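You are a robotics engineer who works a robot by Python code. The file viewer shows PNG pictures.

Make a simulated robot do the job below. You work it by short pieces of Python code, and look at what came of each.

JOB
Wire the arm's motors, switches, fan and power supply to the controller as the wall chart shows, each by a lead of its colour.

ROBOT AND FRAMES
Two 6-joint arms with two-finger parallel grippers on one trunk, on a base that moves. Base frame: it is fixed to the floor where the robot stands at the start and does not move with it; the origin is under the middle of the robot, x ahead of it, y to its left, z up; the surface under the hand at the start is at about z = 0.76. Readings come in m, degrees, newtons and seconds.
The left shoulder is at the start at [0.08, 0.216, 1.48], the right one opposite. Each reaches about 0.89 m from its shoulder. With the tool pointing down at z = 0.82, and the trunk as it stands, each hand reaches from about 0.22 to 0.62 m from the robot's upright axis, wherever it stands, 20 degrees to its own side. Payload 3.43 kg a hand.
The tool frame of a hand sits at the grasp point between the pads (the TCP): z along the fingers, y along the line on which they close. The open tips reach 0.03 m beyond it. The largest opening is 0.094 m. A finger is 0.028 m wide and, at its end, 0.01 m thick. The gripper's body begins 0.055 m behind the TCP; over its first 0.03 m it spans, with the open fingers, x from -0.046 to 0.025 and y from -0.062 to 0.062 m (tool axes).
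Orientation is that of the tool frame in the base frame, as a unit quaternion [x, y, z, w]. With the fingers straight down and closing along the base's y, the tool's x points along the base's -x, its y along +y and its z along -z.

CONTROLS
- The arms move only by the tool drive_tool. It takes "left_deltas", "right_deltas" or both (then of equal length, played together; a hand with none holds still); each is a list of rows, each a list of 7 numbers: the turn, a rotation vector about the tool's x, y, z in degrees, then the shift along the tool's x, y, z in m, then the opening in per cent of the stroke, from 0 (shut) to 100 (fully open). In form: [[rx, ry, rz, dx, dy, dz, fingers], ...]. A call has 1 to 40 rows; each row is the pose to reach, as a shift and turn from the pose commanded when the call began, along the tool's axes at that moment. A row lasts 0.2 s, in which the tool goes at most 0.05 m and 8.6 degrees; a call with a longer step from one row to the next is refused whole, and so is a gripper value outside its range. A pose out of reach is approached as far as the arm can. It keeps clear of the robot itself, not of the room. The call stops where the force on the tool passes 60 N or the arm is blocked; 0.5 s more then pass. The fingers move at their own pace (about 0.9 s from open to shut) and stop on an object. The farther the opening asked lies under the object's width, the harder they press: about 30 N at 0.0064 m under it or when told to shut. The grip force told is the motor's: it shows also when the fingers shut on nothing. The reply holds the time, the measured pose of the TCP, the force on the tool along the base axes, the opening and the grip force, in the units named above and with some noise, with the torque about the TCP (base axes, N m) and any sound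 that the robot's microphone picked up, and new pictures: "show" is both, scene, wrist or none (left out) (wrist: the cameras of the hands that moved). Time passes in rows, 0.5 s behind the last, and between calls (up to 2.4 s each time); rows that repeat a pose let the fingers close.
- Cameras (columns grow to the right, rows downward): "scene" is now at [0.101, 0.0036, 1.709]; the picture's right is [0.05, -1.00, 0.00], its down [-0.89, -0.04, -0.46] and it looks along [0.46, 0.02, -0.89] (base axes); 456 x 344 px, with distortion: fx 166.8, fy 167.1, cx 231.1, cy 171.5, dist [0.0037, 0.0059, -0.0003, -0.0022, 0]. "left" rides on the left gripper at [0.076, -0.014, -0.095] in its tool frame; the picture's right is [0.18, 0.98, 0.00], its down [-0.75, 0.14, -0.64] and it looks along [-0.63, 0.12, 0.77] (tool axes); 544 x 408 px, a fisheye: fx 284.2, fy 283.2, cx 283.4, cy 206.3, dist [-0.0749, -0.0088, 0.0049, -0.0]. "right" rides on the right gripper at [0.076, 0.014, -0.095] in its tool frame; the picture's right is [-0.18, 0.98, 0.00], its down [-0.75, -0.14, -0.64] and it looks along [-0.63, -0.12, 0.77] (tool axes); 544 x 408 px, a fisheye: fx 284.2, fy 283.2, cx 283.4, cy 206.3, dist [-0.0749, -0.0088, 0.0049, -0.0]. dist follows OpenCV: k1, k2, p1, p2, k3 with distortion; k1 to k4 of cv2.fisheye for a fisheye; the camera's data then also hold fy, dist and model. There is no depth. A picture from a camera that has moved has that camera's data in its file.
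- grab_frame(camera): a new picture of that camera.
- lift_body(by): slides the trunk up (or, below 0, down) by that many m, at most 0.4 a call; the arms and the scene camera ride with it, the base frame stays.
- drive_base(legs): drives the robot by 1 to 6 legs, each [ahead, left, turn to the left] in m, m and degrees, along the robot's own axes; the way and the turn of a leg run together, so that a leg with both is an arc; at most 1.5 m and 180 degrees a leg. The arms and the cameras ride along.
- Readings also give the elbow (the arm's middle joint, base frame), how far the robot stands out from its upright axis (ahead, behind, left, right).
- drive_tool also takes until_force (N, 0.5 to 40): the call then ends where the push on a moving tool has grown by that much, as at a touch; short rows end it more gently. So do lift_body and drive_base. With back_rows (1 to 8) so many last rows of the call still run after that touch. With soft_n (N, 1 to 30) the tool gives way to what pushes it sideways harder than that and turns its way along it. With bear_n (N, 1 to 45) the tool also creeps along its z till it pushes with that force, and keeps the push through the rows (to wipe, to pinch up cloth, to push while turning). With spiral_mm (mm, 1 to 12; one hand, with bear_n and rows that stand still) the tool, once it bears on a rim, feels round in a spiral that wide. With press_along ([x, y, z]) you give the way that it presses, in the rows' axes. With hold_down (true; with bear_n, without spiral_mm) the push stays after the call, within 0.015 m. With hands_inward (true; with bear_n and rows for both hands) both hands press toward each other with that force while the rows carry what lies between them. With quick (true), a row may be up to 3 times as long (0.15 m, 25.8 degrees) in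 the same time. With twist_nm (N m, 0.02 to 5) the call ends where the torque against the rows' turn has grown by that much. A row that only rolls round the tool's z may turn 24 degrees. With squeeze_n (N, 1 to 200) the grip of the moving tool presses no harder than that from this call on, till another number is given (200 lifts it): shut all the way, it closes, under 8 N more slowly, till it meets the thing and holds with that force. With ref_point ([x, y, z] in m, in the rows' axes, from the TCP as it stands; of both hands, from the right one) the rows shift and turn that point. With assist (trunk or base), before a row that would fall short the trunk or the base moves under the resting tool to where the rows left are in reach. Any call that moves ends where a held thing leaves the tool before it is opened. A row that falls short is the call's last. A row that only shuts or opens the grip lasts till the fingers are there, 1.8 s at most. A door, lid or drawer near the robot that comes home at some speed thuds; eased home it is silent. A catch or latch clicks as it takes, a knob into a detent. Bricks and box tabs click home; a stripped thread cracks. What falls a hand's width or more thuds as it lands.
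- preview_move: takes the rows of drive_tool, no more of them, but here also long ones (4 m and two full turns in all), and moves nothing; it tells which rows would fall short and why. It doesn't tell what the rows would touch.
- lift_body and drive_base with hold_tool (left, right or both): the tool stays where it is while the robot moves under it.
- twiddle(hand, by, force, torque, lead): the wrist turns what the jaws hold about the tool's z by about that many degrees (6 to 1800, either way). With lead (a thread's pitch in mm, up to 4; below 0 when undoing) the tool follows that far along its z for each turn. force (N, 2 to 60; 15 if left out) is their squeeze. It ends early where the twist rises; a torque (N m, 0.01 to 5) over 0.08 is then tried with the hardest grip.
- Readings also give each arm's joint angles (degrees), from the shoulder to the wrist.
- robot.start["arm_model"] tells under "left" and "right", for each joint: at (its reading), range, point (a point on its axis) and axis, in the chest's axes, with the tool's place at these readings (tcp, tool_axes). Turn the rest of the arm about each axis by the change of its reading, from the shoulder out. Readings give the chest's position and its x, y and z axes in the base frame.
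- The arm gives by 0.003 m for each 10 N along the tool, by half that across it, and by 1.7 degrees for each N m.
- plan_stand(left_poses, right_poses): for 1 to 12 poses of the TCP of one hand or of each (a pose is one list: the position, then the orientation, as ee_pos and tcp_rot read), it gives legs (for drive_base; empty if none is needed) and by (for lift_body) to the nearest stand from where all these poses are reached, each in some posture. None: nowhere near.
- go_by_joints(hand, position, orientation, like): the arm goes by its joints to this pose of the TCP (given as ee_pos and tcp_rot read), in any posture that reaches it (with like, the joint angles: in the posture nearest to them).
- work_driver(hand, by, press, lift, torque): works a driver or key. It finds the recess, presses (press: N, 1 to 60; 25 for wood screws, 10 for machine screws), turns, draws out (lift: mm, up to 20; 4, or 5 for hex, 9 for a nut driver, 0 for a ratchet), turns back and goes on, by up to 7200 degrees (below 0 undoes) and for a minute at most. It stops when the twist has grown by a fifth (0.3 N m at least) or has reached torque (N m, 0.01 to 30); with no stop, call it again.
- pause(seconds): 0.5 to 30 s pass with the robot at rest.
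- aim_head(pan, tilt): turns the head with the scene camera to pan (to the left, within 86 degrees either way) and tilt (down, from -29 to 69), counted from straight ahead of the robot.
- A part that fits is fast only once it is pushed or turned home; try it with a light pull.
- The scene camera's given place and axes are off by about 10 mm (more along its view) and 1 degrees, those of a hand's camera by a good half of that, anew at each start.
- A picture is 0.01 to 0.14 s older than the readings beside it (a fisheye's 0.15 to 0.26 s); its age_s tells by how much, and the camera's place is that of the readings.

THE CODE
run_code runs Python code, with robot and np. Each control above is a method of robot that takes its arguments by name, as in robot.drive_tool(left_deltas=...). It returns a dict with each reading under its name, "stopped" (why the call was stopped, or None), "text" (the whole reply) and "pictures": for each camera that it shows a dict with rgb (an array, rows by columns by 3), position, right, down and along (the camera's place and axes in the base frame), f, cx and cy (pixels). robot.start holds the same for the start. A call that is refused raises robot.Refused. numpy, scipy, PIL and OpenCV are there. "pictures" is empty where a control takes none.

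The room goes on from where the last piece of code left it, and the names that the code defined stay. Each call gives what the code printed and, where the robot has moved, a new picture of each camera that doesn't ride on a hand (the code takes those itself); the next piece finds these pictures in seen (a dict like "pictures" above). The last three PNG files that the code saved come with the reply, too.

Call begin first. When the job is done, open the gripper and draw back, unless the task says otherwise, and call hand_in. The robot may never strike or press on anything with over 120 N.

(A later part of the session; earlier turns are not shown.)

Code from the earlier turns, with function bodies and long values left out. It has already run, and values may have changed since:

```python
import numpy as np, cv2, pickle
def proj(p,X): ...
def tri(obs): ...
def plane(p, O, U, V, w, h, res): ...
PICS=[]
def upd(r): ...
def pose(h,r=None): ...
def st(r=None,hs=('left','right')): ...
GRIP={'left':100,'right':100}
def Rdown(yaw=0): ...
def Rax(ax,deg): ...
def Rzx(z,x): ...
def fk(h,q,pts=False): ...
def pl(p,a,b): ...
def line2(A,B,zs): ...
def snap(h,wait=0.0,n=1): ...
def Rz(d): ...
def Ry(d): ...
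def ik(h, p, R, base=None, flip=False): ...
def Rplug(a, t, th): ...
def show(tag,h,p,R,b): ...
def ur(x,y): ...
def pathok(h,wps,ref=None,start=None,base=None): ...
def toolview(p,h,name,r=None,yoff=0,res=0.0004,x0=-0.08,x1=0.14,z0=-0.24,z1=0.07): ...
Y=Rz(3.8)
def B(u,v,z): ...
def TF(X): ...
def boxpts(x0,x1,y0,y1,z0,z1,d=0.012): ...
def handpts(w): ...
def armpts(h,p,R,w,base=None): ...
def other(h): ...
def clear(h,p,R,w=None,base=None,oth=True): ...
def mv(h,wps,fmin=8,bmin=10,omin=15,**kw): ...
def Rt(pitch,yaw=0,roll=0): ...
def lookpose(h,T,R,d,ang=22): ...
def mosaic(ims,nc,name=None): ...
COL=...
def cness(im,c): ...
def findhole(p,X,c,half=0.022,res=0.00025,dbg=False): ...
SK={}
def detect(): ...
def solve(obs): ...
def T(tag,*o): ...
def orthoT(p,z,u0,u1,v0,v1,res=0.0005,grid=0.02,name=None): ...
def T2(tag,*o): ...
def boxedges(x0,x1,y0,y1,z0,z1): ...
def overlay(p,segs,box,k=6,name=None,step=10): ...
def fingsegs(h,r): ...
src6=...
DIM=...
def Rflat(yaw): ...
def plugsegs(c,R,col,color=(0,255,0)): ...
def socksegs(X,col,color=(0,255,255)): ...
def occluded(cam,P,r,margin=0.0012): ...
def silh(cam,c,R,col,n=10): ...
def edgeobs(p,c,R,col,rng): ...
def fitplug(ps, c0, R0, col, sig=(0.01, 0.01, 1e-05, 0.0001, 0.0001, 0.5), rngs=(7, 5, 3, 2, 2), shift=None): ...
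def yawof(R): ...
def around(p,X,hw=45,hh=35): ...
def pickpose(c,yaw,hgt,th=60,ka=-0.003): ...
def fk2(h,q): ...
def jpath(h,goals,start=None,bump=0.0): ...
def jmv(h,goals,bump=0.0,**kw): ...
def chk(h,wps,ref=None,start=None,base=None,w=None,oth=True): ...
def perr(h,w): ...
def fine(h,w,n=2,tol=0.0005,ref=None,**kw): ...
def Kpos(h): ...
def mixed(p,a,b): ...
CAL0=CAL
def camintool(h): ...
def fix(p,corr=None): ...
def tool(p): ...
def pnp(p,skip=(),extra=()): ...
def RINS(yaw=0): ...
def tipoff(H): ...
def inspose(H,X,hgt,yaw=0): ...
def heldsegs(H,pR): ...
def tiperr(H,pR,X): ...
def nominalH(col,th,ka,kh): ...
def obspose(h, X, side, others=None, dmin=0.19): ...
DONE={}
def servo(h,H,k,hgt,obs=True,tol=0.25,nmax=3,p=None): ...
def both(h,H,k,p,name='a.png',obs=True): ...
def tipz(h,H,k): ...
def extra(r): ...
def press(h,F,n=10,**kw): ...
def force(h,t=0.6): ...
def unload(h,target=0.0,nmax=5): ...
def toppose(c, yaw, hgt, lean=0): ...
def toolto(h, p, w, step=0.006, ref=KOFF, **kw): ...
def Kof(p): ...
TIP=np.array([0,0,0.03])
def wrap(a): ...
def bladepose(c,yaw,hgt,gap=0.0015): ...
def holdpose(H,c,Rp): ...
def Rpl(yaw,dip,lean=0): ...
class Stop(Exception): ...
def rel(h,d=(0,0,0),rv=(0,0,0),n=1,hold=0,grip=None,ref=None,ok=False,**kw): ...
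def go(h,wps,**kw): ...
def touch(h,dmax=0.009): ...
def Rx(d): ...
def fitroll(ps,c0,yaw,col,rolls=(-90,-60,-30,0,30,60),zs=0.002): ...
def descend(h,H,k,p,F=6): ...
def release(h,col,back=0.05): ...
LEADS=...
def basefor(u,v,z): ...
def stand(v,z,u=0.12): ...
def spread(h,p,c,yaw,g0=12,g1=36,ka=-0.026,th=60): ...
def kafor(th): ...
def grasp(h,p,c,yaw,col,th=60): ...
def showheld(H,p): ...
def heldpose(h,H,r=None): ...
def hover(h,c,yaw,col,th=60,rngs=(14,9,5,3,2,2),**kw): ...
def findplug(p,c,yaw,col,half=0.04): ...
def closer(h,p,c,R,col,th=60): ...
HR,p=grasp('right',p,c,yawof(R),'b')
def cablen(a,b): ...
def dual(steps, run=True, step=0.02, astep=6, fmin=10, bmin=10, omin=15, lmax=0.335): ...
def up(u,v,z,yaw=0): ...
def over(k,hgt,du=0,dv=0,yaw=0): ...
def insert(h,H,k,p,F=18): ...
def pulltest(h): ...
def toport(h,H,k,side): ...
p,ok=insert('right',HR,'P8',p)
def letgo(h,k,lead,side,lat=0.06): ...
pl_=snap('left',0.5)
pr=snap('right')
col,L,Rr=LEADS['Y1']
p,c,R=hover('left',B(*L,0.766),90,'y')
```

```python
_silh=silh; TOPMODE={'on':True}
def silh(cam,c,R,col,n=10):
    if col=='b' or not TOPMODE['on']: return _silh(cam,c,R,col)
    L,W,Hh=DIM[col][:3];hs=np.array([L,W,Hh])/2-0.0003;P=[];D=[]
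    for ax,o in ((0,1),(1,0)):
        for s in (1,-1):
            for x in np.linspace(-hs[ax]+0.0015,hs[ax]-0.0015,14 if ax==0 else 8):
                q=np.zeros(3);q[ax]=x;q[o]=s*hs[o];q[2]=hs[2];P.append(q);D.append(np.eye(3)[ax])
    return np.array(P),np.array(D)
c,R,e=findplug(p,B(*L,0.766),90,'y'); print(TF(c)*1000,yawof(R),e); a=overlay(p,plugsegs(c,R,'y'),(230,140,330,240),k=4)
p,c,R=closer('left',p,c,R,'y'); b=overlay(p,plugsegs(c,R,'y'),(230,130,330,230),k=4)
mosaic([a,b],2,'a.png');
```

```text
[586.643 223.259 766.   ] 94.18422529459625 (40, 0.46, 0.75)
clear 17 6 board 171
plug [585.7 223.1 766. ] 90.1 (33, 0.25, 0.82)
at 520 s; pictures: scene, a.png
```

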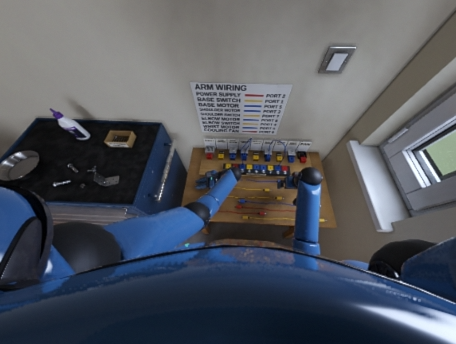

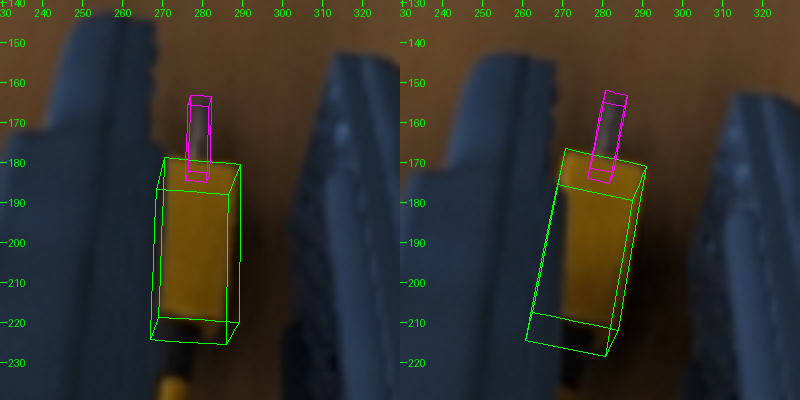

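```python
HL,p=grasp('left',p,c,yawof(R),'y'); ims=showheld(HL,p)
def tipup(h,H):
    c1,R1=heldpose(h,H); s=1 if h=='left' else -1; t=TF(c1)
    mv(h,[holdpose(H,B(t[0],t[1],0.805),Rpl(s*60,50))],ref=H['c'],astep=5)
tipup('left',HL)
p,c,R=hover('right',B(0.585,-0.135,0.766),-90,'y')
mosaic(ims+[overlay(p,plugsegs(c,R,'y'),(215,140,345,240),k=4)],3,'a.png');
```

```text
off [-0.6 -0.4 -0.7] 92.7 (42, 0.44, 0.81)
touch [586.8 219.4 759.9] [0.3, 0.6, 1.0]
at touch [-3.9 -1.1 -6.1] (42, 0.27, 0.81)
grip 0.0111 30.0 [0.0, -1.0, -0.5] th 59.64
{'n': 21, 'joint': 5, 'fing': 17.0, 'fw': 'table', 'body': 23, 'bw': 'ctrl', 'oth': 35}
plug [ 582.8 -132.5  766. ] -83.0 (25, 0.16, 0.76)
at 537 s; pictures: scene, a.png
```

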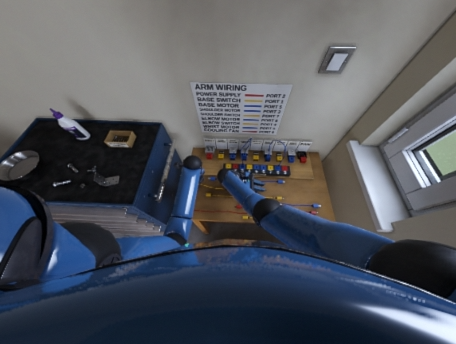

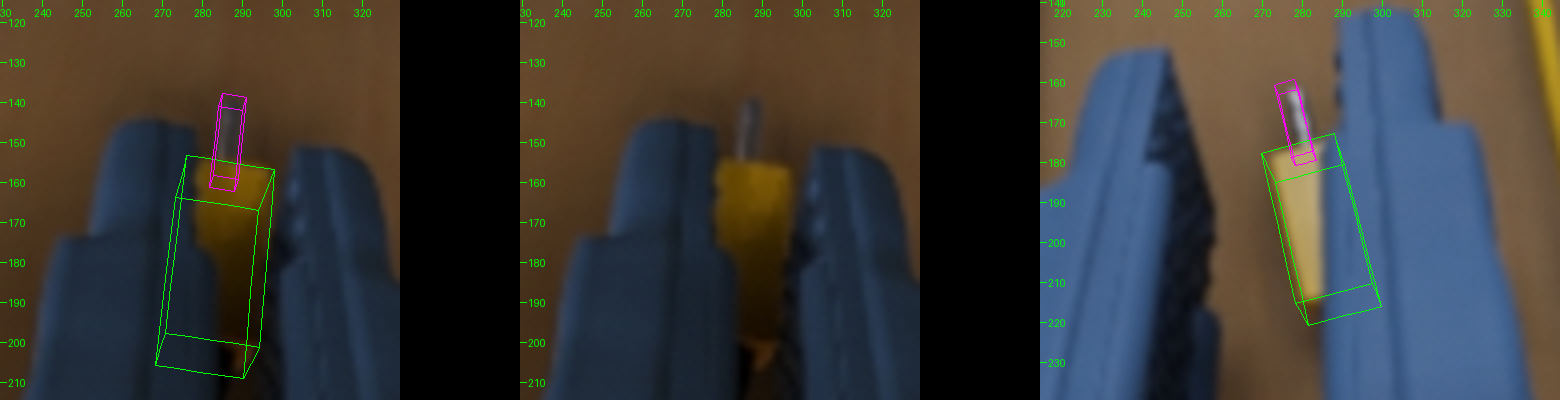

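```python
p,c,R=closer('right',p,c,R,'y'); a=overlay(p,plugsegs(c,R,'y'),(230,130,330,230),k=4)
HR,p=grasp('right',p,c,yawof(R),'y'); mosaic([a]+showheld(HR,p),3,'a.png')
HH={'left':HL,'right':HR}
def raiseboth(vl,vr,ul=0.60,ur=0.60):
    a=TF(heldpose('left',HH['left'])[0]);b=TF(heldpose('right',HH['right'])[0])
    da=np.degrees(-np.arcsin(heldpose('left',HH['left'])[1][2,0]))
    if da>20: s1={'left':(B(a[0]+0.01,a[1]-0.045,0.84),Rpl(50,65)),'right':(B(b[0],b[1]+0.012,0.82),Rpl(-80,15))}
    else: s1={'right':(B(b[0]+0.01,b[1]+0.045,0.84),Rpl(-50,65)),'left':(B(a[0],a[1]-0.012,0.82),Rpl(80,15))}
    dual([s1,{'left':up(ul,vl,0.87),'right':up(ur,vr,0.87)}])
raiseboth(0.09,-0.14)
```

```text
clear 18 15 table 52
plug [ 582.5 -131.1  766. ] -83.4 (26, 0.25, 0.85)
off [ 0.9 -0.6 -1.7] -83.5 (36, 0.26, 0.78)
off [-0.2 -0.3 -2.1] -83.6 (38, 0.25, 0.82)
touch [ 582.2 -128.2  759.9] [0.2, -2.8, 2.4]
at touch [-3.  -0.1 -6.1] (33, 0.22, 0.79)
grip 0.0109 30.6 [-0.1, 0.5, 0.1] th 59.72
dual 26 L0 0.332 {'joint': 8.775, 'fing': 0.023, 'body': 0.038, 'oth': 0.05, 'L': 0.32} Lend 0.260
w 0.011 0.011 [0.0, -0.4, -0.2] [0.6, 0.6, -0.5]
at 552 s; pictures: scene, a.png
```

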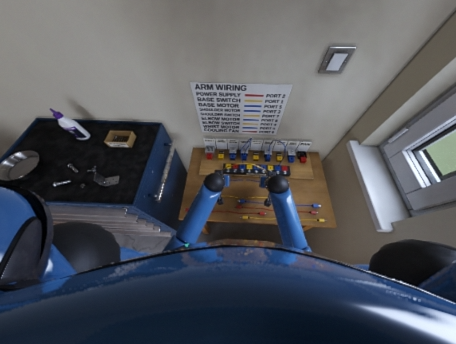

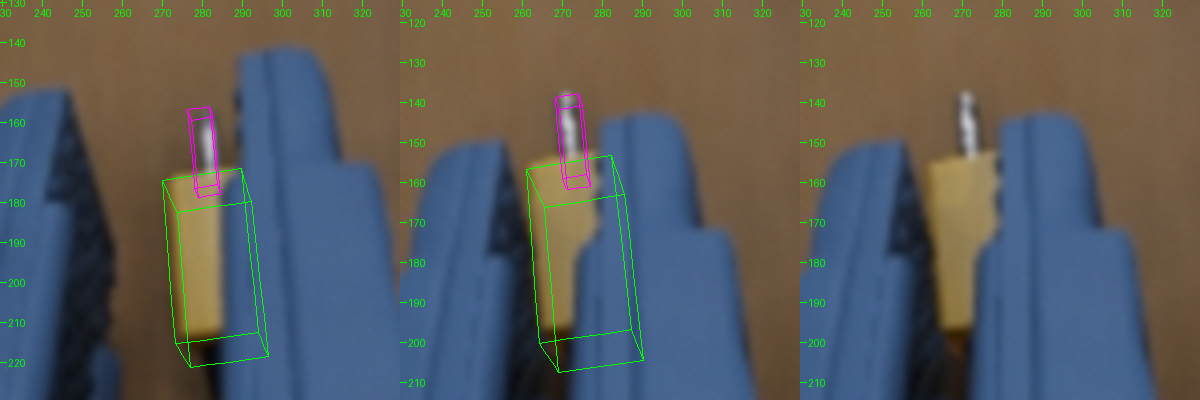

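```python
stand(-0.08,1.39)
dual([{'left':up(0.64,-0.08,0.87),'right':up(0.60,-0.28,0.87)},{'left':over('D5',0.05,du=-0.03),'right':up(0.61,-0.275,0.87)},{'left':over('D5',0.018)}])
p=servo('left',HL,'D5',0.003,nmax=2,tol=0.5)
both('left',HL,'D5',p,obs=False); mosaic([p['rgb'][::-1,::-1],snap('right')['rgb'][::-1,::-1]],2,'b.png');
```

```text
stand [ 0.118 -0.082  0.   ] 3.9 1.3891 [0.484, 0.403, 0.366, 0.367]
dual 15 L0 0.261 {'joint': 30.633, 'fing': 0.032, 'body': 0.092, 'oth': 0.063, 'L': 0.275} Lend 0.275
w 0.011 0.0109 [0.1, -0.3, 0.3] [-0.4, 0.6, 0.2]
err [ 0.54 -0.97 20.36] [ 0.  -0.3 -0.2] (['P1', 'P2', 'D3', 'P4', 'P5', 'D5', 'P7', 'D7'], 0.09, array([-0.2,  0.4,  0.5]))
err [0.06 0.5  0.99] [ 0.  -0.2 -0.2] (['P2', 'P4', 'P5', 'P6', 'P7'], 0.06, array([-0.7,  0.4,  0.3]))
err [-0.4   0.31  3.96] [-0.  -0.2 -0.2] (['P2', 'P4', 'P5', 'P6', 'P7', 'D7'], 0.05, array([-0.6, -0. ,  0.4]))
at 561 s; pictures: scene, a.png, b.png
```

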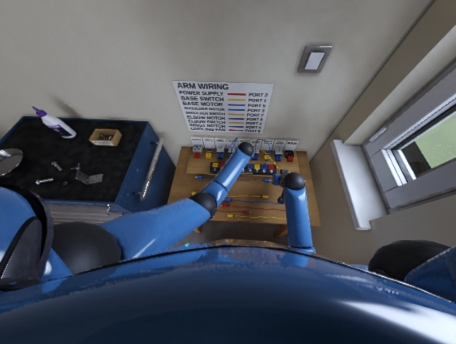

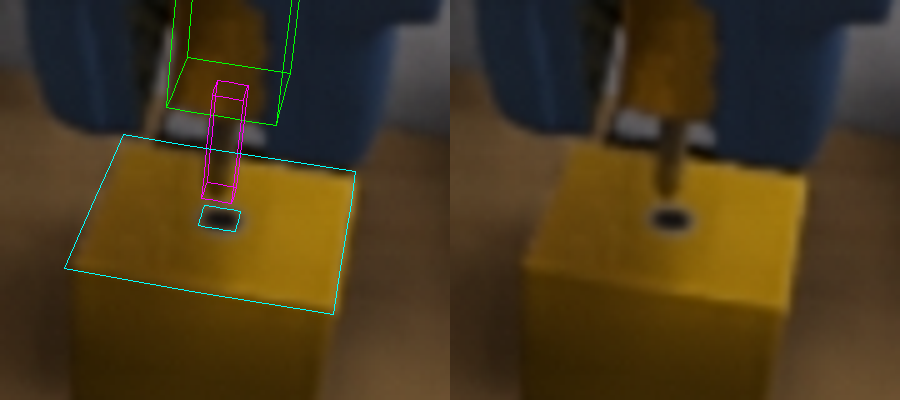

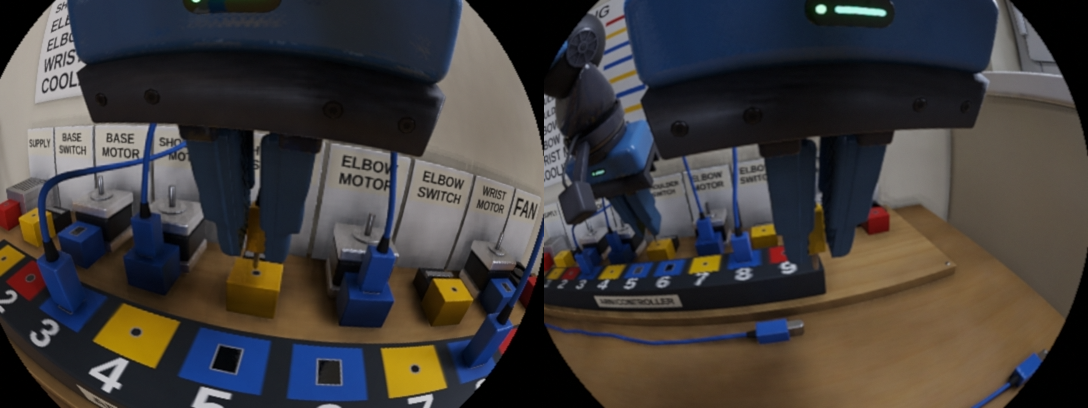

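```python
p,ok=insert('left',HL,'D5',p,F=16); print(ok)
both('left',HL,'D5',p,obs=False)
```

```text
after descent [-0.16 -0.59 -7.92] [-0.  -0.2 -0.2] [ 0.4 -1.5  1.6] True 5
press 16 [-3.5, 1.2, 17.6] [0.03, -0.16, 0.02] 0.011 ['heard: snap']
seated? True [ -0.02  -0.55 -13.49] [-0.1 -0.9 -0.2] [-4.   1.7 16.8] []
True
at 567 s; pictures: scene, a.png
```

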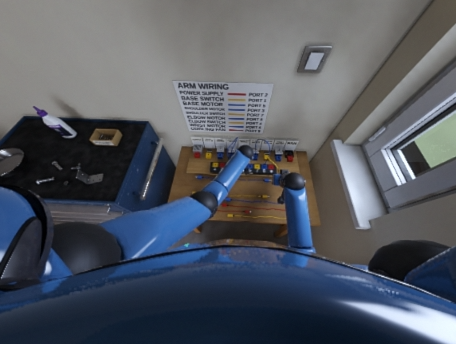

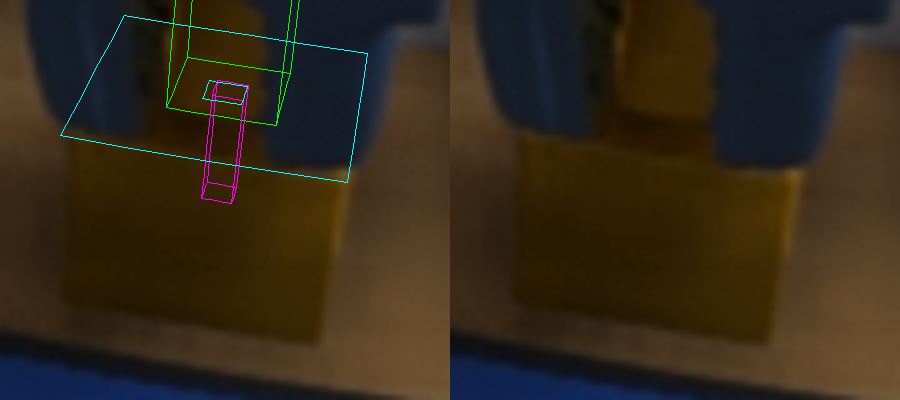

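```python
letgo('left','D5','Y1',1)
jmv('left',[(B(0.60,0.07,0.90),Rt(30,-35))],grip=100)
def toport(h,H,k,du=-0.05,dv=0.0,hg=0.035):
    wp=[inspose(H,SK[k]+B(du,dv,0),hg+0.01),inspose(H,SK[k]+B(-0.004,0,0),hg-0.008),inspose(H,SK[k],0.016)]; print(chk(h,wp))
    mv(h,wp,step=0.012)
    return servo(h,H,k,0.004,nmax=2,tol=0.6)
def views2(name='b.png'):
    a=snap('left');b=snap('right'); mosaic([a['rgb'][::-1,::-1],b['rgb'][::-1,::-1]],2,name)
p=toport('right',HR,'P7')
both('right',HR,'P7',p,obs=False); views2()
```

```text
pull held [16.9, 11.2, 6.6, 1.5, -0.7, -2.8] 0.4
{'n': 7, 'joint': 34, 'fing': 32.3, 'fw': 'ctrl', 'body': 106, 'bw': 'ctrl', 'oth': 132}
err [ 0.38 -0.2  14.61] [ 0.3  0.1 -0.1] (['P4', 'P5', 'P6', 'P7', 'D7', 'P9'], 0.17, array([-0.1, -0.1, -0.2]))
err [-0.21  0.73  3.62] [ 0.3  0.1 -0.1] (['P4', 'P5', 'P9'], 0.13, array([-0.4, -0.1,  0.5]))
err [ 0.32 -0.25  4.27] [ 0.2  0.1 -0.1] (['P4', 'P5', 'P9'], 0.12, array([ 0.1,  0. , -0.2]))
at 592 s; pictures: scene, a.png, b.png
```

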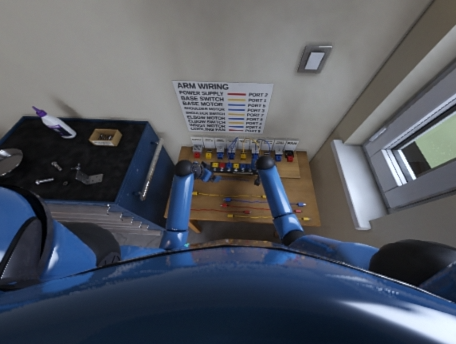

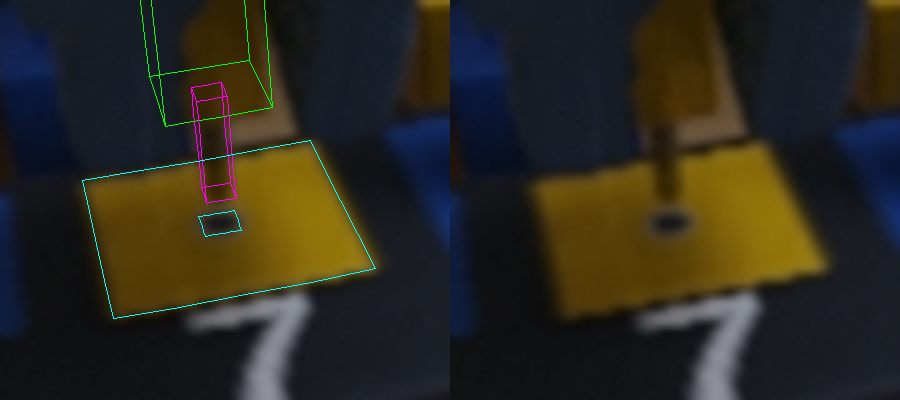

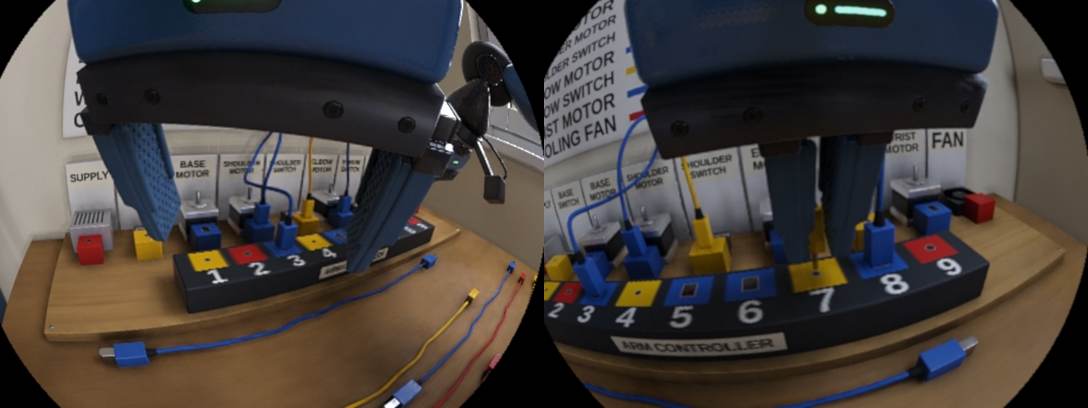

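```python
p,ok=insert('right',HR,'P7',p,F=16); print(ok)
if ok:
    letgo('right','P7','Y1',-1)
    jmv('right',[(B(0.56,-0.22,0.90),Rt(45,0))],grip=100); jmv('left',[(B(0.56,0.02,0.90),Rt(45,-10))])
    upd(robot.pause(seconds=0.5)); views2()
else: both('right',HR,'P7',p,obs=False)
```

```text
after descent [ 0.38  0.01 -6.92] [-0.   0.2 -0.3] [-1.9 -1.9  0.7] True 1
press 16 [-4.7, -5.7, 15.4] [-0.16, -0.12, -0.07] 0.0109 ['heard: snap']
seated? True [  0.92   0.27 -13.15] [-0.1 -0.5 -0.4] [-4.5 -5.6 15.5] []
True
pull held [15.4, 9.4, 6.0, -0.7, 0.2, -2.1] 0.4
at 616 s; pictures: scene, b.png
```

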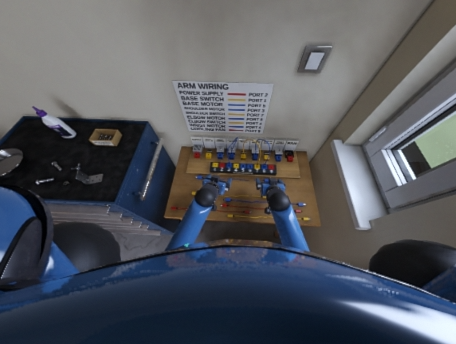

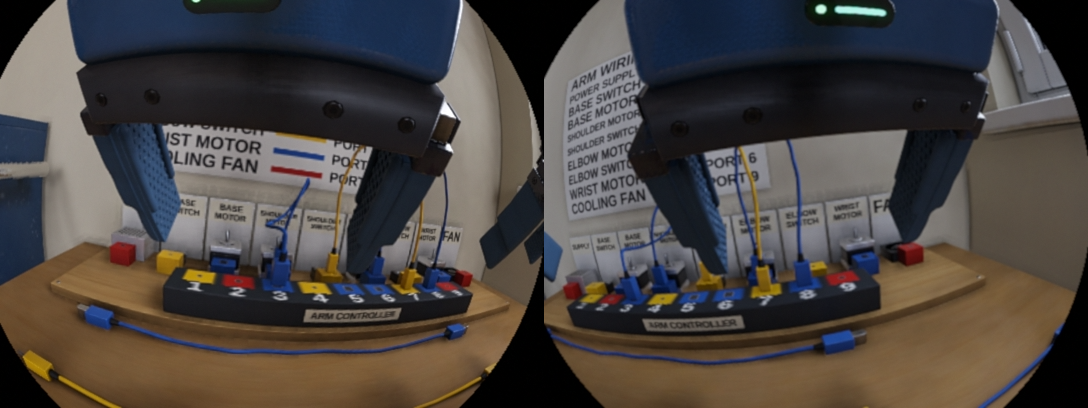

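```python
def bladegrab(h,c,yaw,col='b',g=16,hg=0.003):
    rel(h,grip=g+14)
    wp=jpath(h,[bladepose(c,yaw,0.06)])+[bladepose(c,yaw,0.025)]; mv(h,wp,fmin=3)
    p=snap(h,0.5,n=2); pnp(p)
    c,R,e=fitplug([p],c,Rflat(yaw),col,rngs=(6,4,3,2,2),sig=(0.003,0.003,1e-5,1e-4,1e-4,0.01)); print(h,(TF(c)*1000).round(1),round(yawof(R),1),e)
    a=overlay(p,plugsegs(c,R,col),(215,130,345,240),k=3)
    rel(h,grip=g); toolto(h,p,bladepose(c,yaw,hg,gap=0.002),ref=TIP,until_force=3,step=0.004)
    r=rel(h,grip=0,hold=3); print('grip',r[h+'_gripper_width'],r[h+'_gripper_force'],r[h+'_wrist_force'])
    return a
col,L,Rr=LEADS['B1']
a=bladegrab('left',B(*L,0.766),90); b=bladegrab('right',B(*Rr,0.766),-90)
mosaic([a,b],2,'a.png');
```

```text
left [638.5 146.4 766. ] 89.9 (60, 0.24, 0.98)
grip 0.0068 29.8 [-0.3, -0.6, 0.0]
right [ 639.1 -237.   766. ] -90.0 (45, 0.24, 0.8)
grip 0.0071 30.0 [0.2, 0.5, -0.5]
at 636 s; pictures: scene, a.png
```

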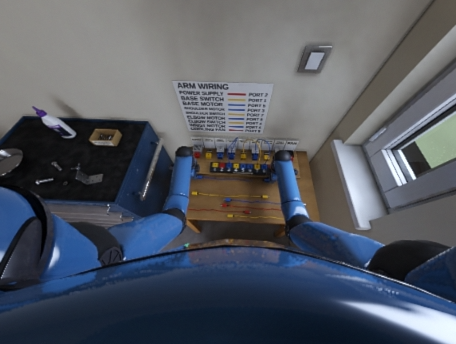

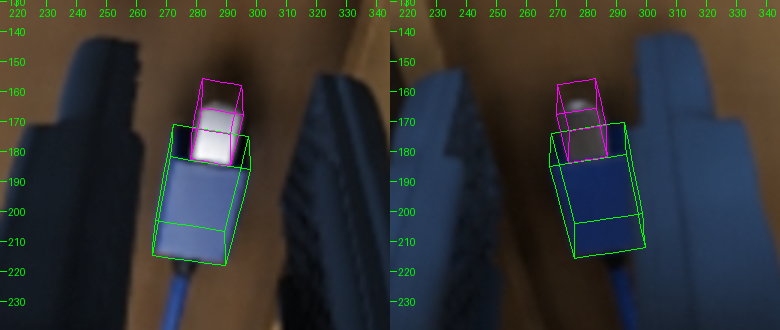

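```python
def rel2(dl,dr=None,n=1,hold=0,grip=None,**kw):
    rows={}
    for h,d in (('left',dl),('right',dl if dr is None else dr)):
        if grip is not None: GRIP[h]=grip
        p,R=pose(h); rows[h+'_deltas']=[[0.,0.,0.]+[float(a) for a in R.T@Y@np.array(d,float)*i/n]+[GRIP[h]] for i in list(range(1,n+1))+[n]*hold]
    r=upd(robot.drive_tool(**rows,**kw))
    if extra(r): print(extra(r))
    if r['stopped']: raise Stop(r['stopped'])
    return r
rel2((-0.003,-0.001,0.004),(-0.003,0.001,0.004)); rel2((-0.048,-0.025,0),n=8); rel2((0,0,-0.0035),n=2); rel2((0,0,0),grip=22,hold=2); rel2((0,0,0.04),n=3)
stand(-0.07,1.39)
jmv('right',[(B(0.56,-0.33,0.87),Rt(10,0))])
p,c,R=hover('left',B(0.588,0.121,0.766),90,'b')
overlay(p,plugsegs(c,R,'b'),(200,120,370,260),k=4,name='a.png');
```

```text
stand [ 0.121 -0.064  0.   ] 4.0 1.3884 [0.519, 0.403, 0.356, 0.358]
{'n': 12, 'joint': 7, 'fing': 15.3, 'fw': 'table', 'body': 20, 'bw': 'ctrl', 'oth': 149}
plug [589.3 120.4 766. ] 91.1 (62, 0.22, 1.0)
at 650 s; pictures: scene, a.png
```

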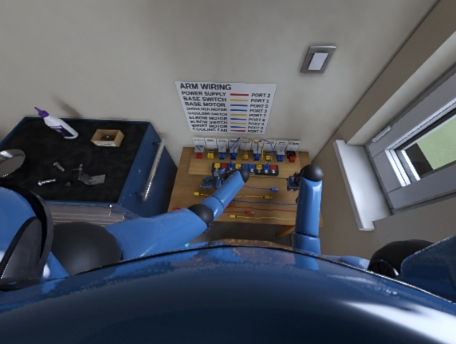

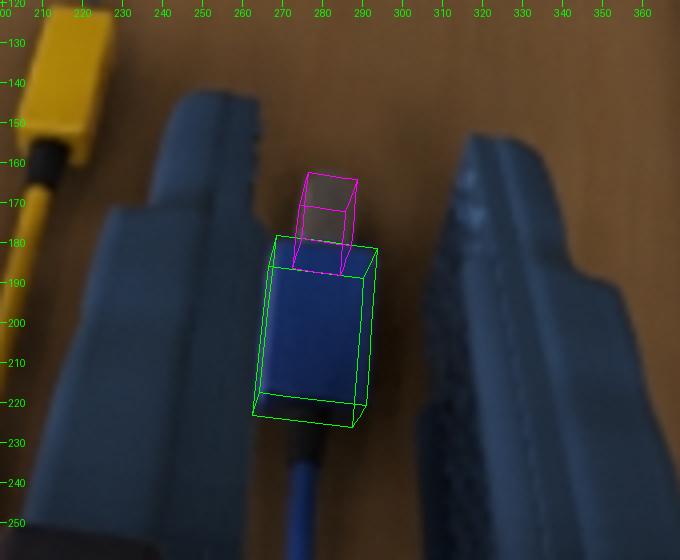

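```python
p,c,R=closer('left',p,c,R,'b')
HL,p=grasp('left',p,c,yawof(R),'b'); ims=showheld(HL,p)[:1]
tipup('left',HL)
p,c,R=hover('right',B(0.588,-0.237,0.766),-90,'b')
p,c,R=closer('right',p,c,R,'b'); ims.append(overlay(p,plugsegs(c,R,'b'),(230,130,330,230),k=4))
mosaic(ims,3,'a.png')
HR,p=grasp('right',p,c,yawof(R),'b'); mosaic(ims+showheld(HR,p)[:1],3,'a.png')
HH={'left':HL,'right':HR}
```

```text
clear 18 7 board 152
plug [588.9 120.9 766. ] 92.4 (51, 0.28, 0.78)
off [ 0.7  0.6 -1.1] 92.3 (60, 0.23, 0.78)
touch [588.7 116.6 760.1] [0.3, 0.9, 0.4]
at touch [-4.1  0.1 -6.1] (61, 0.21, 0.84)
grip 0.0147 30.5 [0.3, 0.2, 1.4] th 60.13
{'n': 21, 'joint': 7, 'fing': 19.2, 'fw': 'table', 'body': 20, 'bw': 'ctrl', 'oth': 36}
plug [ 587.  -234.5  766. ] -82.6 (36, 0.23, 1.0)
clear 18 15 table 54
plug [ 586.5 -234.5  766. ] -82.5 (36, 0.21, 0.94)
off [ 0.6 -0.1 -1.5] -82.5 (46, 0.25, 0.83)
touch [ 586.8 -230.6  760. ] [0.0, -0.1, 1.6]
at touch [-3.6  0.8 -6.1] (48, 0.26, 0.94)
grip 0.0148 29.5 [0.8, -1.0, 0.3] th 59.76
at 676 s; pictures: scene, a.png
```

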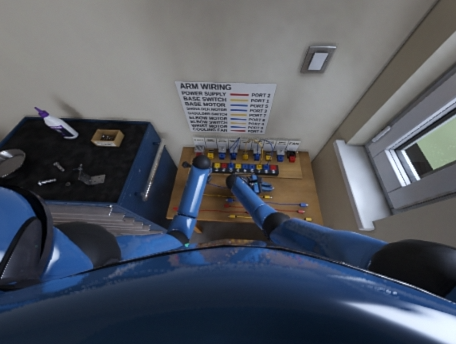

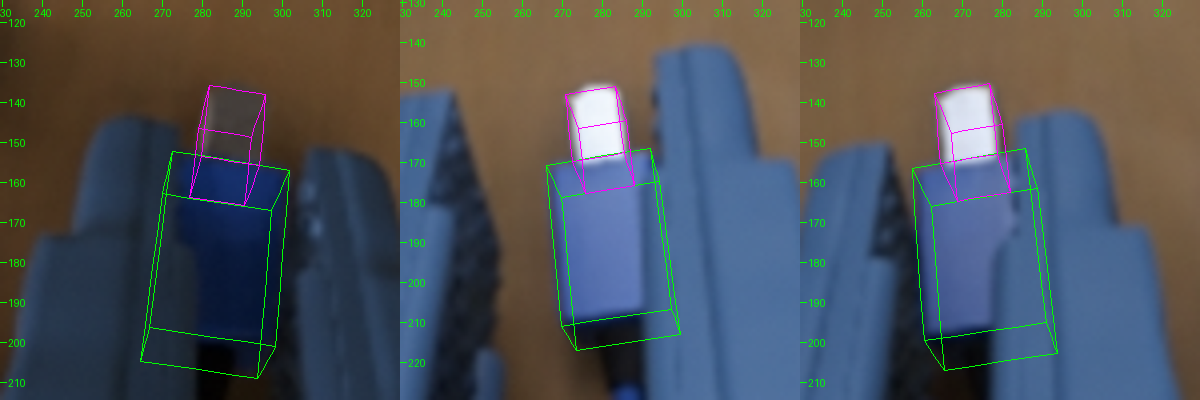

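```python
raiseboth(0.04,-0.19)
dual([{'left':over('D3',0.05,du=-0.04,dv=0.008),'right':up(0.62,-0.135,0.87)},{'left':over('D3',0.018)}])
p=servo('left',HL,'D3',0.004,nmax=2,tol=0.6)
both('left',HL,'D3',p,obs=False); views2()
```

```text
dual 26 L0 0.338 {'joint': 9.618, 'fing': 0.023, 'body': 0.036, 'oth': 0.056, 'L': 0.326} Lend 0.260
w 0.0147 0.0148 [-0.4, -0.3, -0.4] [-0.1, -0.8, 0.2]
dual 10 L0 0.260 {'joint': 33.278, 'fing': 0.031, 'body': 0.092, 'oth': 0.068, 'L': 0.268} Lend 0.268
w 0.0147 0.0148 [0.9, 0.2, 0.2] [0.2, 0.0, -0.8]
err [-2.13 -1.9  16.7 ] [ 0.2  0.  -0. ] (['P1', 'D1', 'P2', 'D2', 'D3', 'P4', 'P5'], 0.07, array([-0.5, -0. , -0. ]))
err [0.45 2.34 3.97] [ 0.2  0.1 -0. ] (['P1', 'P2', 'D2', 'P4'], 0.09, array([-0.9,  0.1,  1.2]))
err [ 0.21 -0.22  4.27] [ 0.2  0.1 -0. ] (['P1', 'P2', 'D2', 'P4'], 0.09, array([-0.9,  1.2, -0.7]))
at 687 s; pictures: scene, a.png, b.png
```

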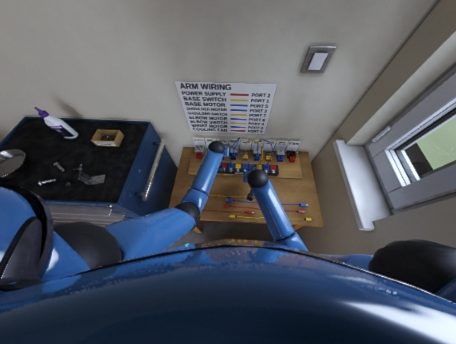

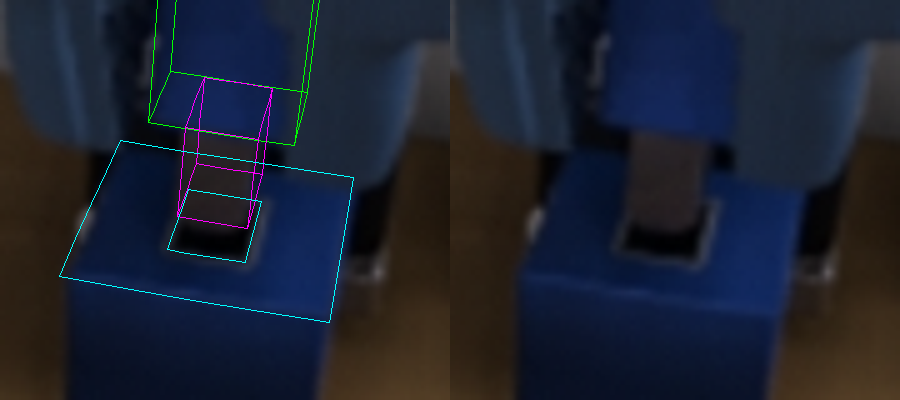

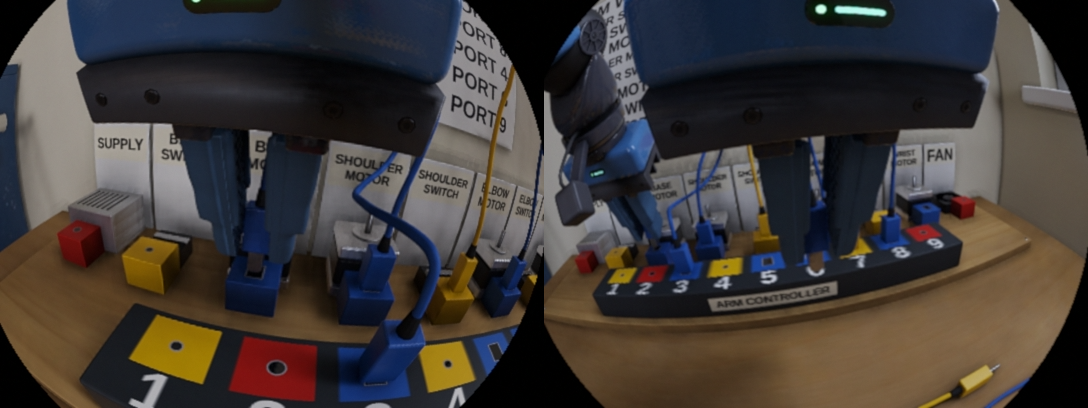

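```python
p,ok=insert('left',HL,'D3',p); print(ok)
if not ok: both('left',HL,'D3',p,obs=False); raise Stop('check')
letgo('left','D3','B1',1)
jmv('left',[(B(0.60,0.15,0.90),Rt(30,-35))],grip=100)
p=toport('right',HR,'P5')
both('right',HR,'P5',p,obs=False); views2()
```

```text
after descent [ 0.39 -0.45 -4.1 ] [ 0.2  0.3 -0. ] [-2.5 -0.  -1.6] True 4
press 18 [-8.5, 1.1, 16.7] [0.06, -0.02, 0.04] 0.0147 ['heard: snap']
seated? True [  0.59  -0.48 -12.22] [ 0.2 -0.6  0. ] [-7.7  2.5 17.3] []
True
pull held [17.3, 11.3, 6.1, 2.0, 2.5, 1.4, 0.2, -4.8] 0.3
{'n': 5, 'joint': 38, 'fing': 30.9, 'fw': 'ctrl', 'body': 104, 'bw': 'ctrl', 'oth': 131}
err [ 0.03 -0.43 14.24] [-0.1 -0.2 -0. ] (['P1', 'P2', 'P4', 'P6'], 0.08, array([-0.5,  0. ,  0.2]))
err [-1.02 -0.42  4.  ] [-0.1 -0.2 -0. ] (['P2', 'P4', 'P6'], 0.13, array([-0.8, -0.5,  0.1]))
err [ 1.08 -0.23  4.59] [-0.1 -0.3 -0. ] (['P2', 'P4', 'P6'], 0.11, array([-0.7, -0.4,  0.6]))
at 718 s; pictures: scene, a.png, b.png
```

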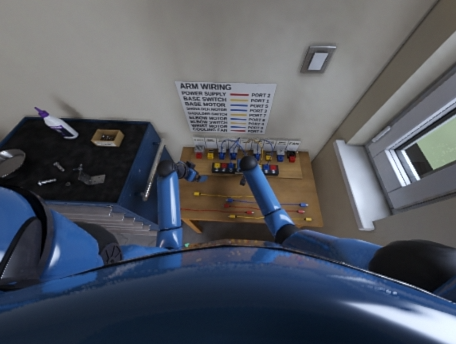

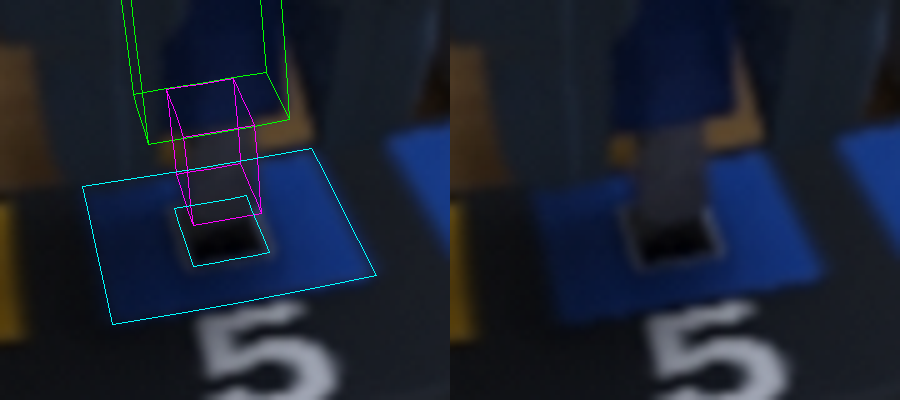

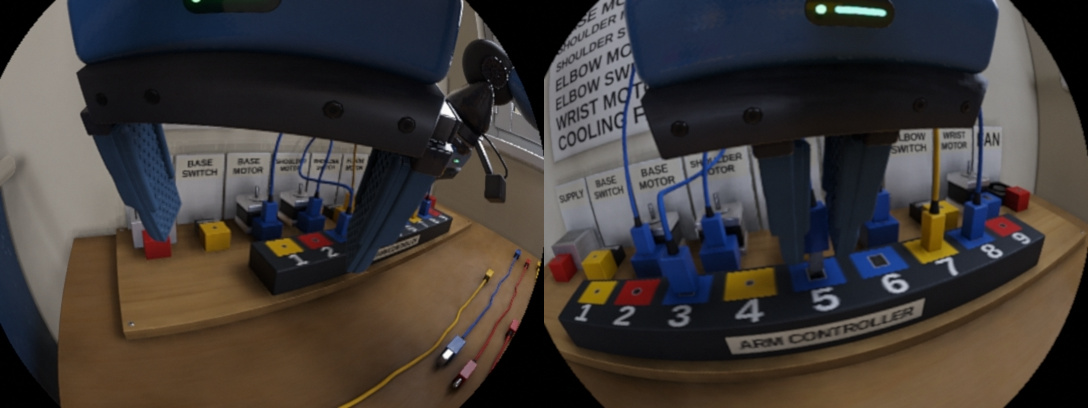

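```python
p,ok=insert('right',HR,'P5',p); print(ok)
if not ok: both('right',HR,'P5',p,obs=False); raise Stop('check')
letgo('right','P5','B1',-1)
jmv('right',[(B(0.54,-0.22,0.92),Rt(50,0))],grip=100); jmv('left',[(B(0.54,0.05,0.92),Rt(50,-10))])
upd(robot.pause(seconds=0.5)); views2()
# digit templates
D0=dict(DONE);DONE.clear()
for h in CAL0:
    for q in CAL0[h]:
        if 'r' in q: pnp(q)
DONE.update(D0)
DG={};TP={};RES=0.00025
def patch(q,X,hu,hv): return plane(q,X+hu*Y[:,0]+hv*Y[:,1],-Y[:,1],-Y[:,0],2*hv,2*hu,RES)
def white(im): return im.min(2).astype(np.float32)
for i in range(1,10):
    X=SK['P%d'%i]+B(-0.0255,0,0);DG[i]=X;cs=[]
    for h in CAL0:
        for q in CAL0[h]:
            if 'pnp' not in q: continue
            f=fix(q);uv=proj(f,X)[0];d=X-f['position'];D=np.linalg.norm(d)
            if 40<uv[0]<500 and 22<uv[1]<130 and -d[2]/D>0.75 and D<0.22: cs.append((D,white(patch(f,X,0.0105,0.011))))
    cs.sort(key=lambda c:c[0]); TP[i]=np.mean([(c[1]-c[1].mean())/c[1].std() for c in cs[:4]],0).astype(np.float32)
def finddigit(q,i,r):
    X=DG[i];uv=proj(q,X+np.array([[0,0,0],[.011,.011,0],[-.011,.011,0],[.011,-.011,0],[-.011,-.011,0]]));d=X-q['position'];D=np.linalg.norm(d)
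    if uv[:,0].min()<5 or uv[:,0].max()>538 or uv[:,1].min()<2 or uv[:,1].max()>290 or D>0.28 or -d[2]/D<0.4: return None
    if occluded(q['position'],X+np.array([[0,0,0],[.009,.006,0],[-.009,.006,0],[.009,-.006,0],[-.009,-.006,0]]),r).any(): return None
    m=cv2.matchTemplate(white(patch(q,X,0.0145,0.015)),TP[i],cv2.TM_CCOEFF_NORMED);a,b=np.unravel_index(m.argmax(),m.shape)
    if m.max()<0.88 or not(0<a<m.shape[0]-1 and 0<b<m.shape[1]-1): return None
    sub=lambda l,c,r_:0.5*(l-r_)/(l-2*c+r_)
    da=a+sub(*m[a-1:a+2,b])-16;db=b+sub(*m[a,b-1:b+2])-16
    return ('n%d'%i,X,proj(q,X-da*RES*Y[:,0]-db*RES*Y[:,1])[0])
_pnp=pnp
def pnp(p,skip=()):
    p.pop('pnp',None);q=fix(p)
    return _pnp(p,skip,extra=[f for f in (finddigit(q,i,p['r']) for i in DG) if f is not None])
for q in PICS[-40:-2:4]: print(q['hand'],_pnp(q)[2:] if _pnp(q) else None,pnp(q))
```

```text
after descent [ 0.54  0.17 -6.3 ] [-0.3 -0.1 -0.2] [-0.4 -4.6  0.3] True 2
press 18 [-2.8, -8.5, 17.1] [-0.28, -0.19, -0.18] 0.0148 ['heard: snap']
seated? True [  0.93   0.15 -12.88] [-0.4 -0.9 -0.3] [-4.  -8.1 17.6] []
True
pull held [17.8, 13.3, 5.2, 4.2, 0.8, 0.7, -3.4] 0.7
right (array([-0.1, -0.1, -0.2]),) (['n6', 'n7', 'n8', 'P6'], 0.13, array([-0. , -0. ,  0.1]))
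right (array([-0.4, -0.2,  0.4]),) (['n3', 'n4', 'n5', 'n6', 'n7', 'n8', 'n9', 'P4', 'P9'], 0.14, array([-0.4,  0.3,  0.8]))
right None (['n3', 'n4', 'n5', 'n6', 'n7', 'n8', 'n9'], 0.13, array([-0.1,  0.9,  0.7]))
left (array([ 0. ,  0.5, -0.3]),) (['D1'], 0.03, array([ 0. ,  0.5, -0.3]))
left (array([ 0.1, -0.1,  0.2]),) (['D2'], 0.02, array([ 0.1, -0.1,  0.2]))
right (array([ 0. ,  1.1, -0.6]),) (['n8', 'n9', 'P9'], 0.08, array([ 0. ,  1. , -0.5]))
left (array([-0.5, -0. , -0. ]),) (['P1', 'D1', 'P2', 'D2', 'P4'], 0.07, array([-0.5, -0. , -0. ]))
right (array([-0.1, -0.1, -0.5]),) (['n2', 'n3', 'n4', 'n5', 'n8', 'P2', 'P4'], 0.1, array([-0.1, -0. , -0.1]))
right (array([-0.8, -0.5,  0.1]),) (['n1', 'n2', 'n3', 'n4', 'n5', 'n6', 'n7', 'n8', 'n9', 'P2', 'P4', 'P6'], 0.11, array([-0.7, -0.2,  0.5]))
right (array([-0.5,  0.1,  0.3]),) (['n1', 'n2', 'n3', 'n4', 'n5', 'n6', 'n7', 'n8', 'P4', 'P6'], 0.11, array([-0.4,  0.2,  0.5]))
at 743 s; pictures: scene, b.png
```

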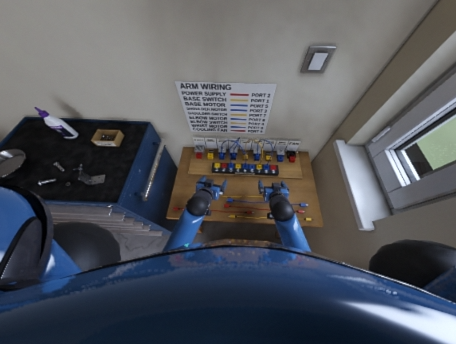

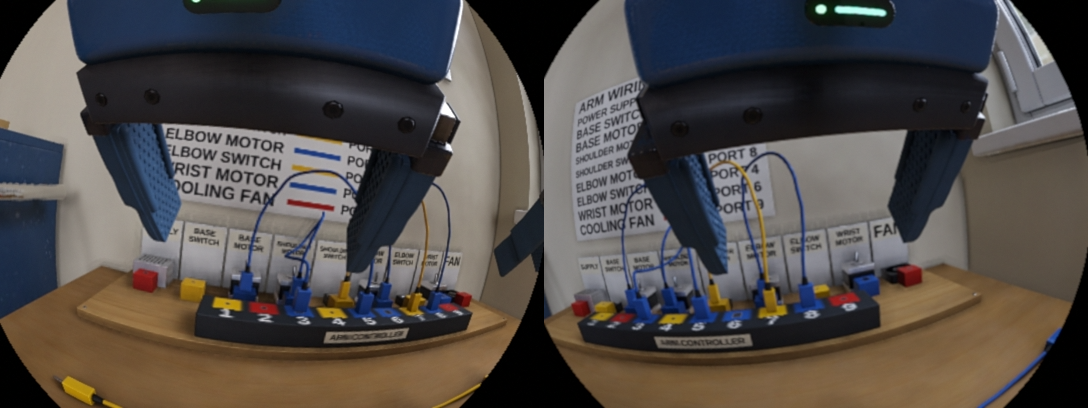

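```python
jmv('right',[(B(0.56,-0.25,0.89),Rt(20,0))]); jmv('left',[(B(0.56,0.17,0.88),Rt(12,0))])
stand(-0.035,1.39)
col,L,Rr=LEADS['Y2']
p,c,R=hover('right',B(*Rr,0.766),-90,'y'); ims=[overlay(p,plugsegs(c,R,'y'),(215,140,345,240),k=4)]
p,c,R=closer('right',p,c,R,'y'); ims.append(overlay(p,plugsegs(c,R,'y'),(230,130,330,230),k=4)); mosaic(ims,3,'a.png');
```

```text
stand [ 0.123 -0.036  0.   ] 3.6 1.3904 [0.47, 0.403, 0.336, 0.333]
{'n': 21, 'joint': 3, 'fing': 25.4, 'fw': 'table', 'body': 43, 'bw': 'table', 'oth': 110}
plug [ 542.7 -222.6  766. ] -95.2 (40, 0.3, 0.65)
clear 10 15 table 111
plug [ 542.2 -224.   766. ] -90.0 (25, 0.06, 0.92)
at 756 s; pictures: scene, a.png
```

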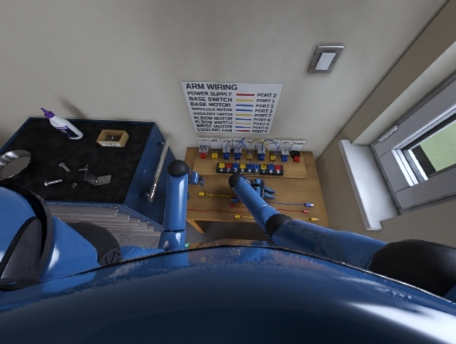

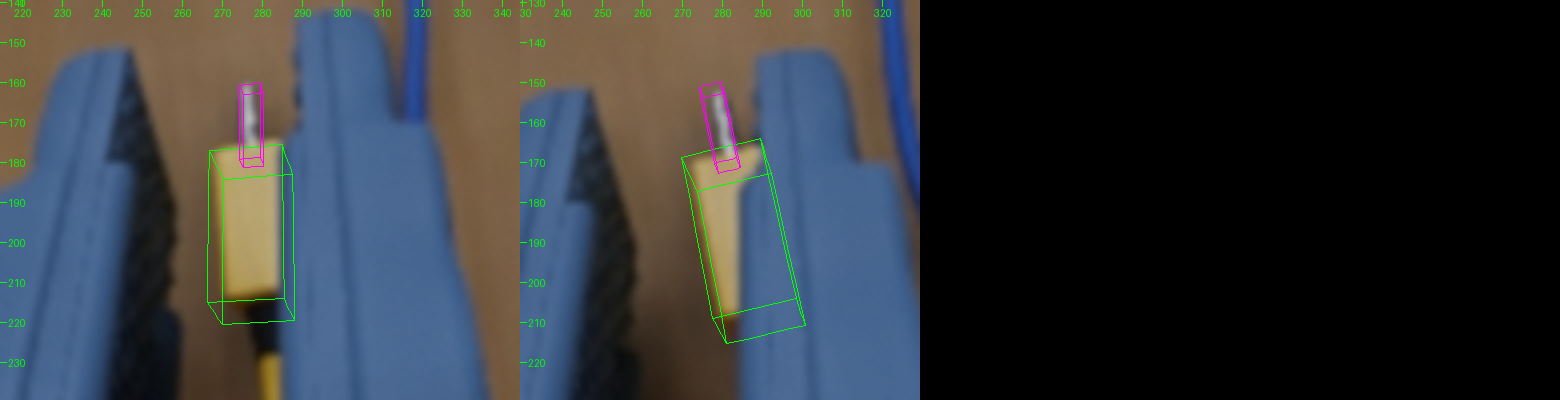

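```python
exec(src6[src6.index('def occluded'):src6.index('def silh')].replace("y=sorted((s*(w/2+0.0012),s*(w/2+.017)));bs.append((-.014,.014,y[0],y[1],-.055,0))","y=sorted((s*(w/2-0.0008),s*(w/2+.017)));bs.append((-.014,.014,y[0],y[1],-.055,0.002))"))
HR,p=grasp('right',p,c,yawof(R),'y'); ims=showheld(HR,p)[:1]
tipup('right',HR)
p,c,R=hover('left',B(0.542,0.135,0.766),90,'y')
p,c,R=closer('left',p,c,R,'y'); ims.append(overlay(p,plugsegs(c,R,'y'),(230,130,330,230),k=4))
mosaic(ims,3,'a.png')
HL,p=grasp('left',p,c,yawof(R),'y'); mosaic(ims+showheld(HL,p)[:1],3,'a.png')
HH={'left':HL,'right':HR}
```

```text
off [ 1.9  0.1 -1. ] -90.0 (26, 0.04, 0.85)
off [-0.8  0.2 -1.1] -90.0 (25, 0.2, 0.88)
touch [ 543.1 -219.7  760.2] [1.0, 0.2, 1.0]
at touch [-3.1  1.7 -6.1] (27, 0.25, 0.74)
grip 0.0107 30.1 [-0.3, -0.9, 1.0] th 59.89
{'n': 21, 'joint': 2, 'fing': 26.1, 'fw': 'table', 'body': 43, 'bw': 'table', 'oth': 36}
plug [538.8 131.8 766. ] 84.9 (27, 0.25, 0.96)
clear 12 15 table 49
plug [539.2 131.8 766. ] 85.3 (28, 0.12, 1.0)
off [-0.9 -1.3  0.1] 85.3 (32, 0.29, 0.75)
off [0.7 0.4 0.1] 86.5 (43, 0.31, 0.86)
touch [538.5 129.1 760.1] [0.1, 0.2, 1.2]
at touch [-2.6  0.1 -6.1] (40, 0.41, 0.78)
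grip 0.0108 29.7 [0.9, -0.1, 1.7] th 60.1
at 783 s; pictures: scene, a.png
```

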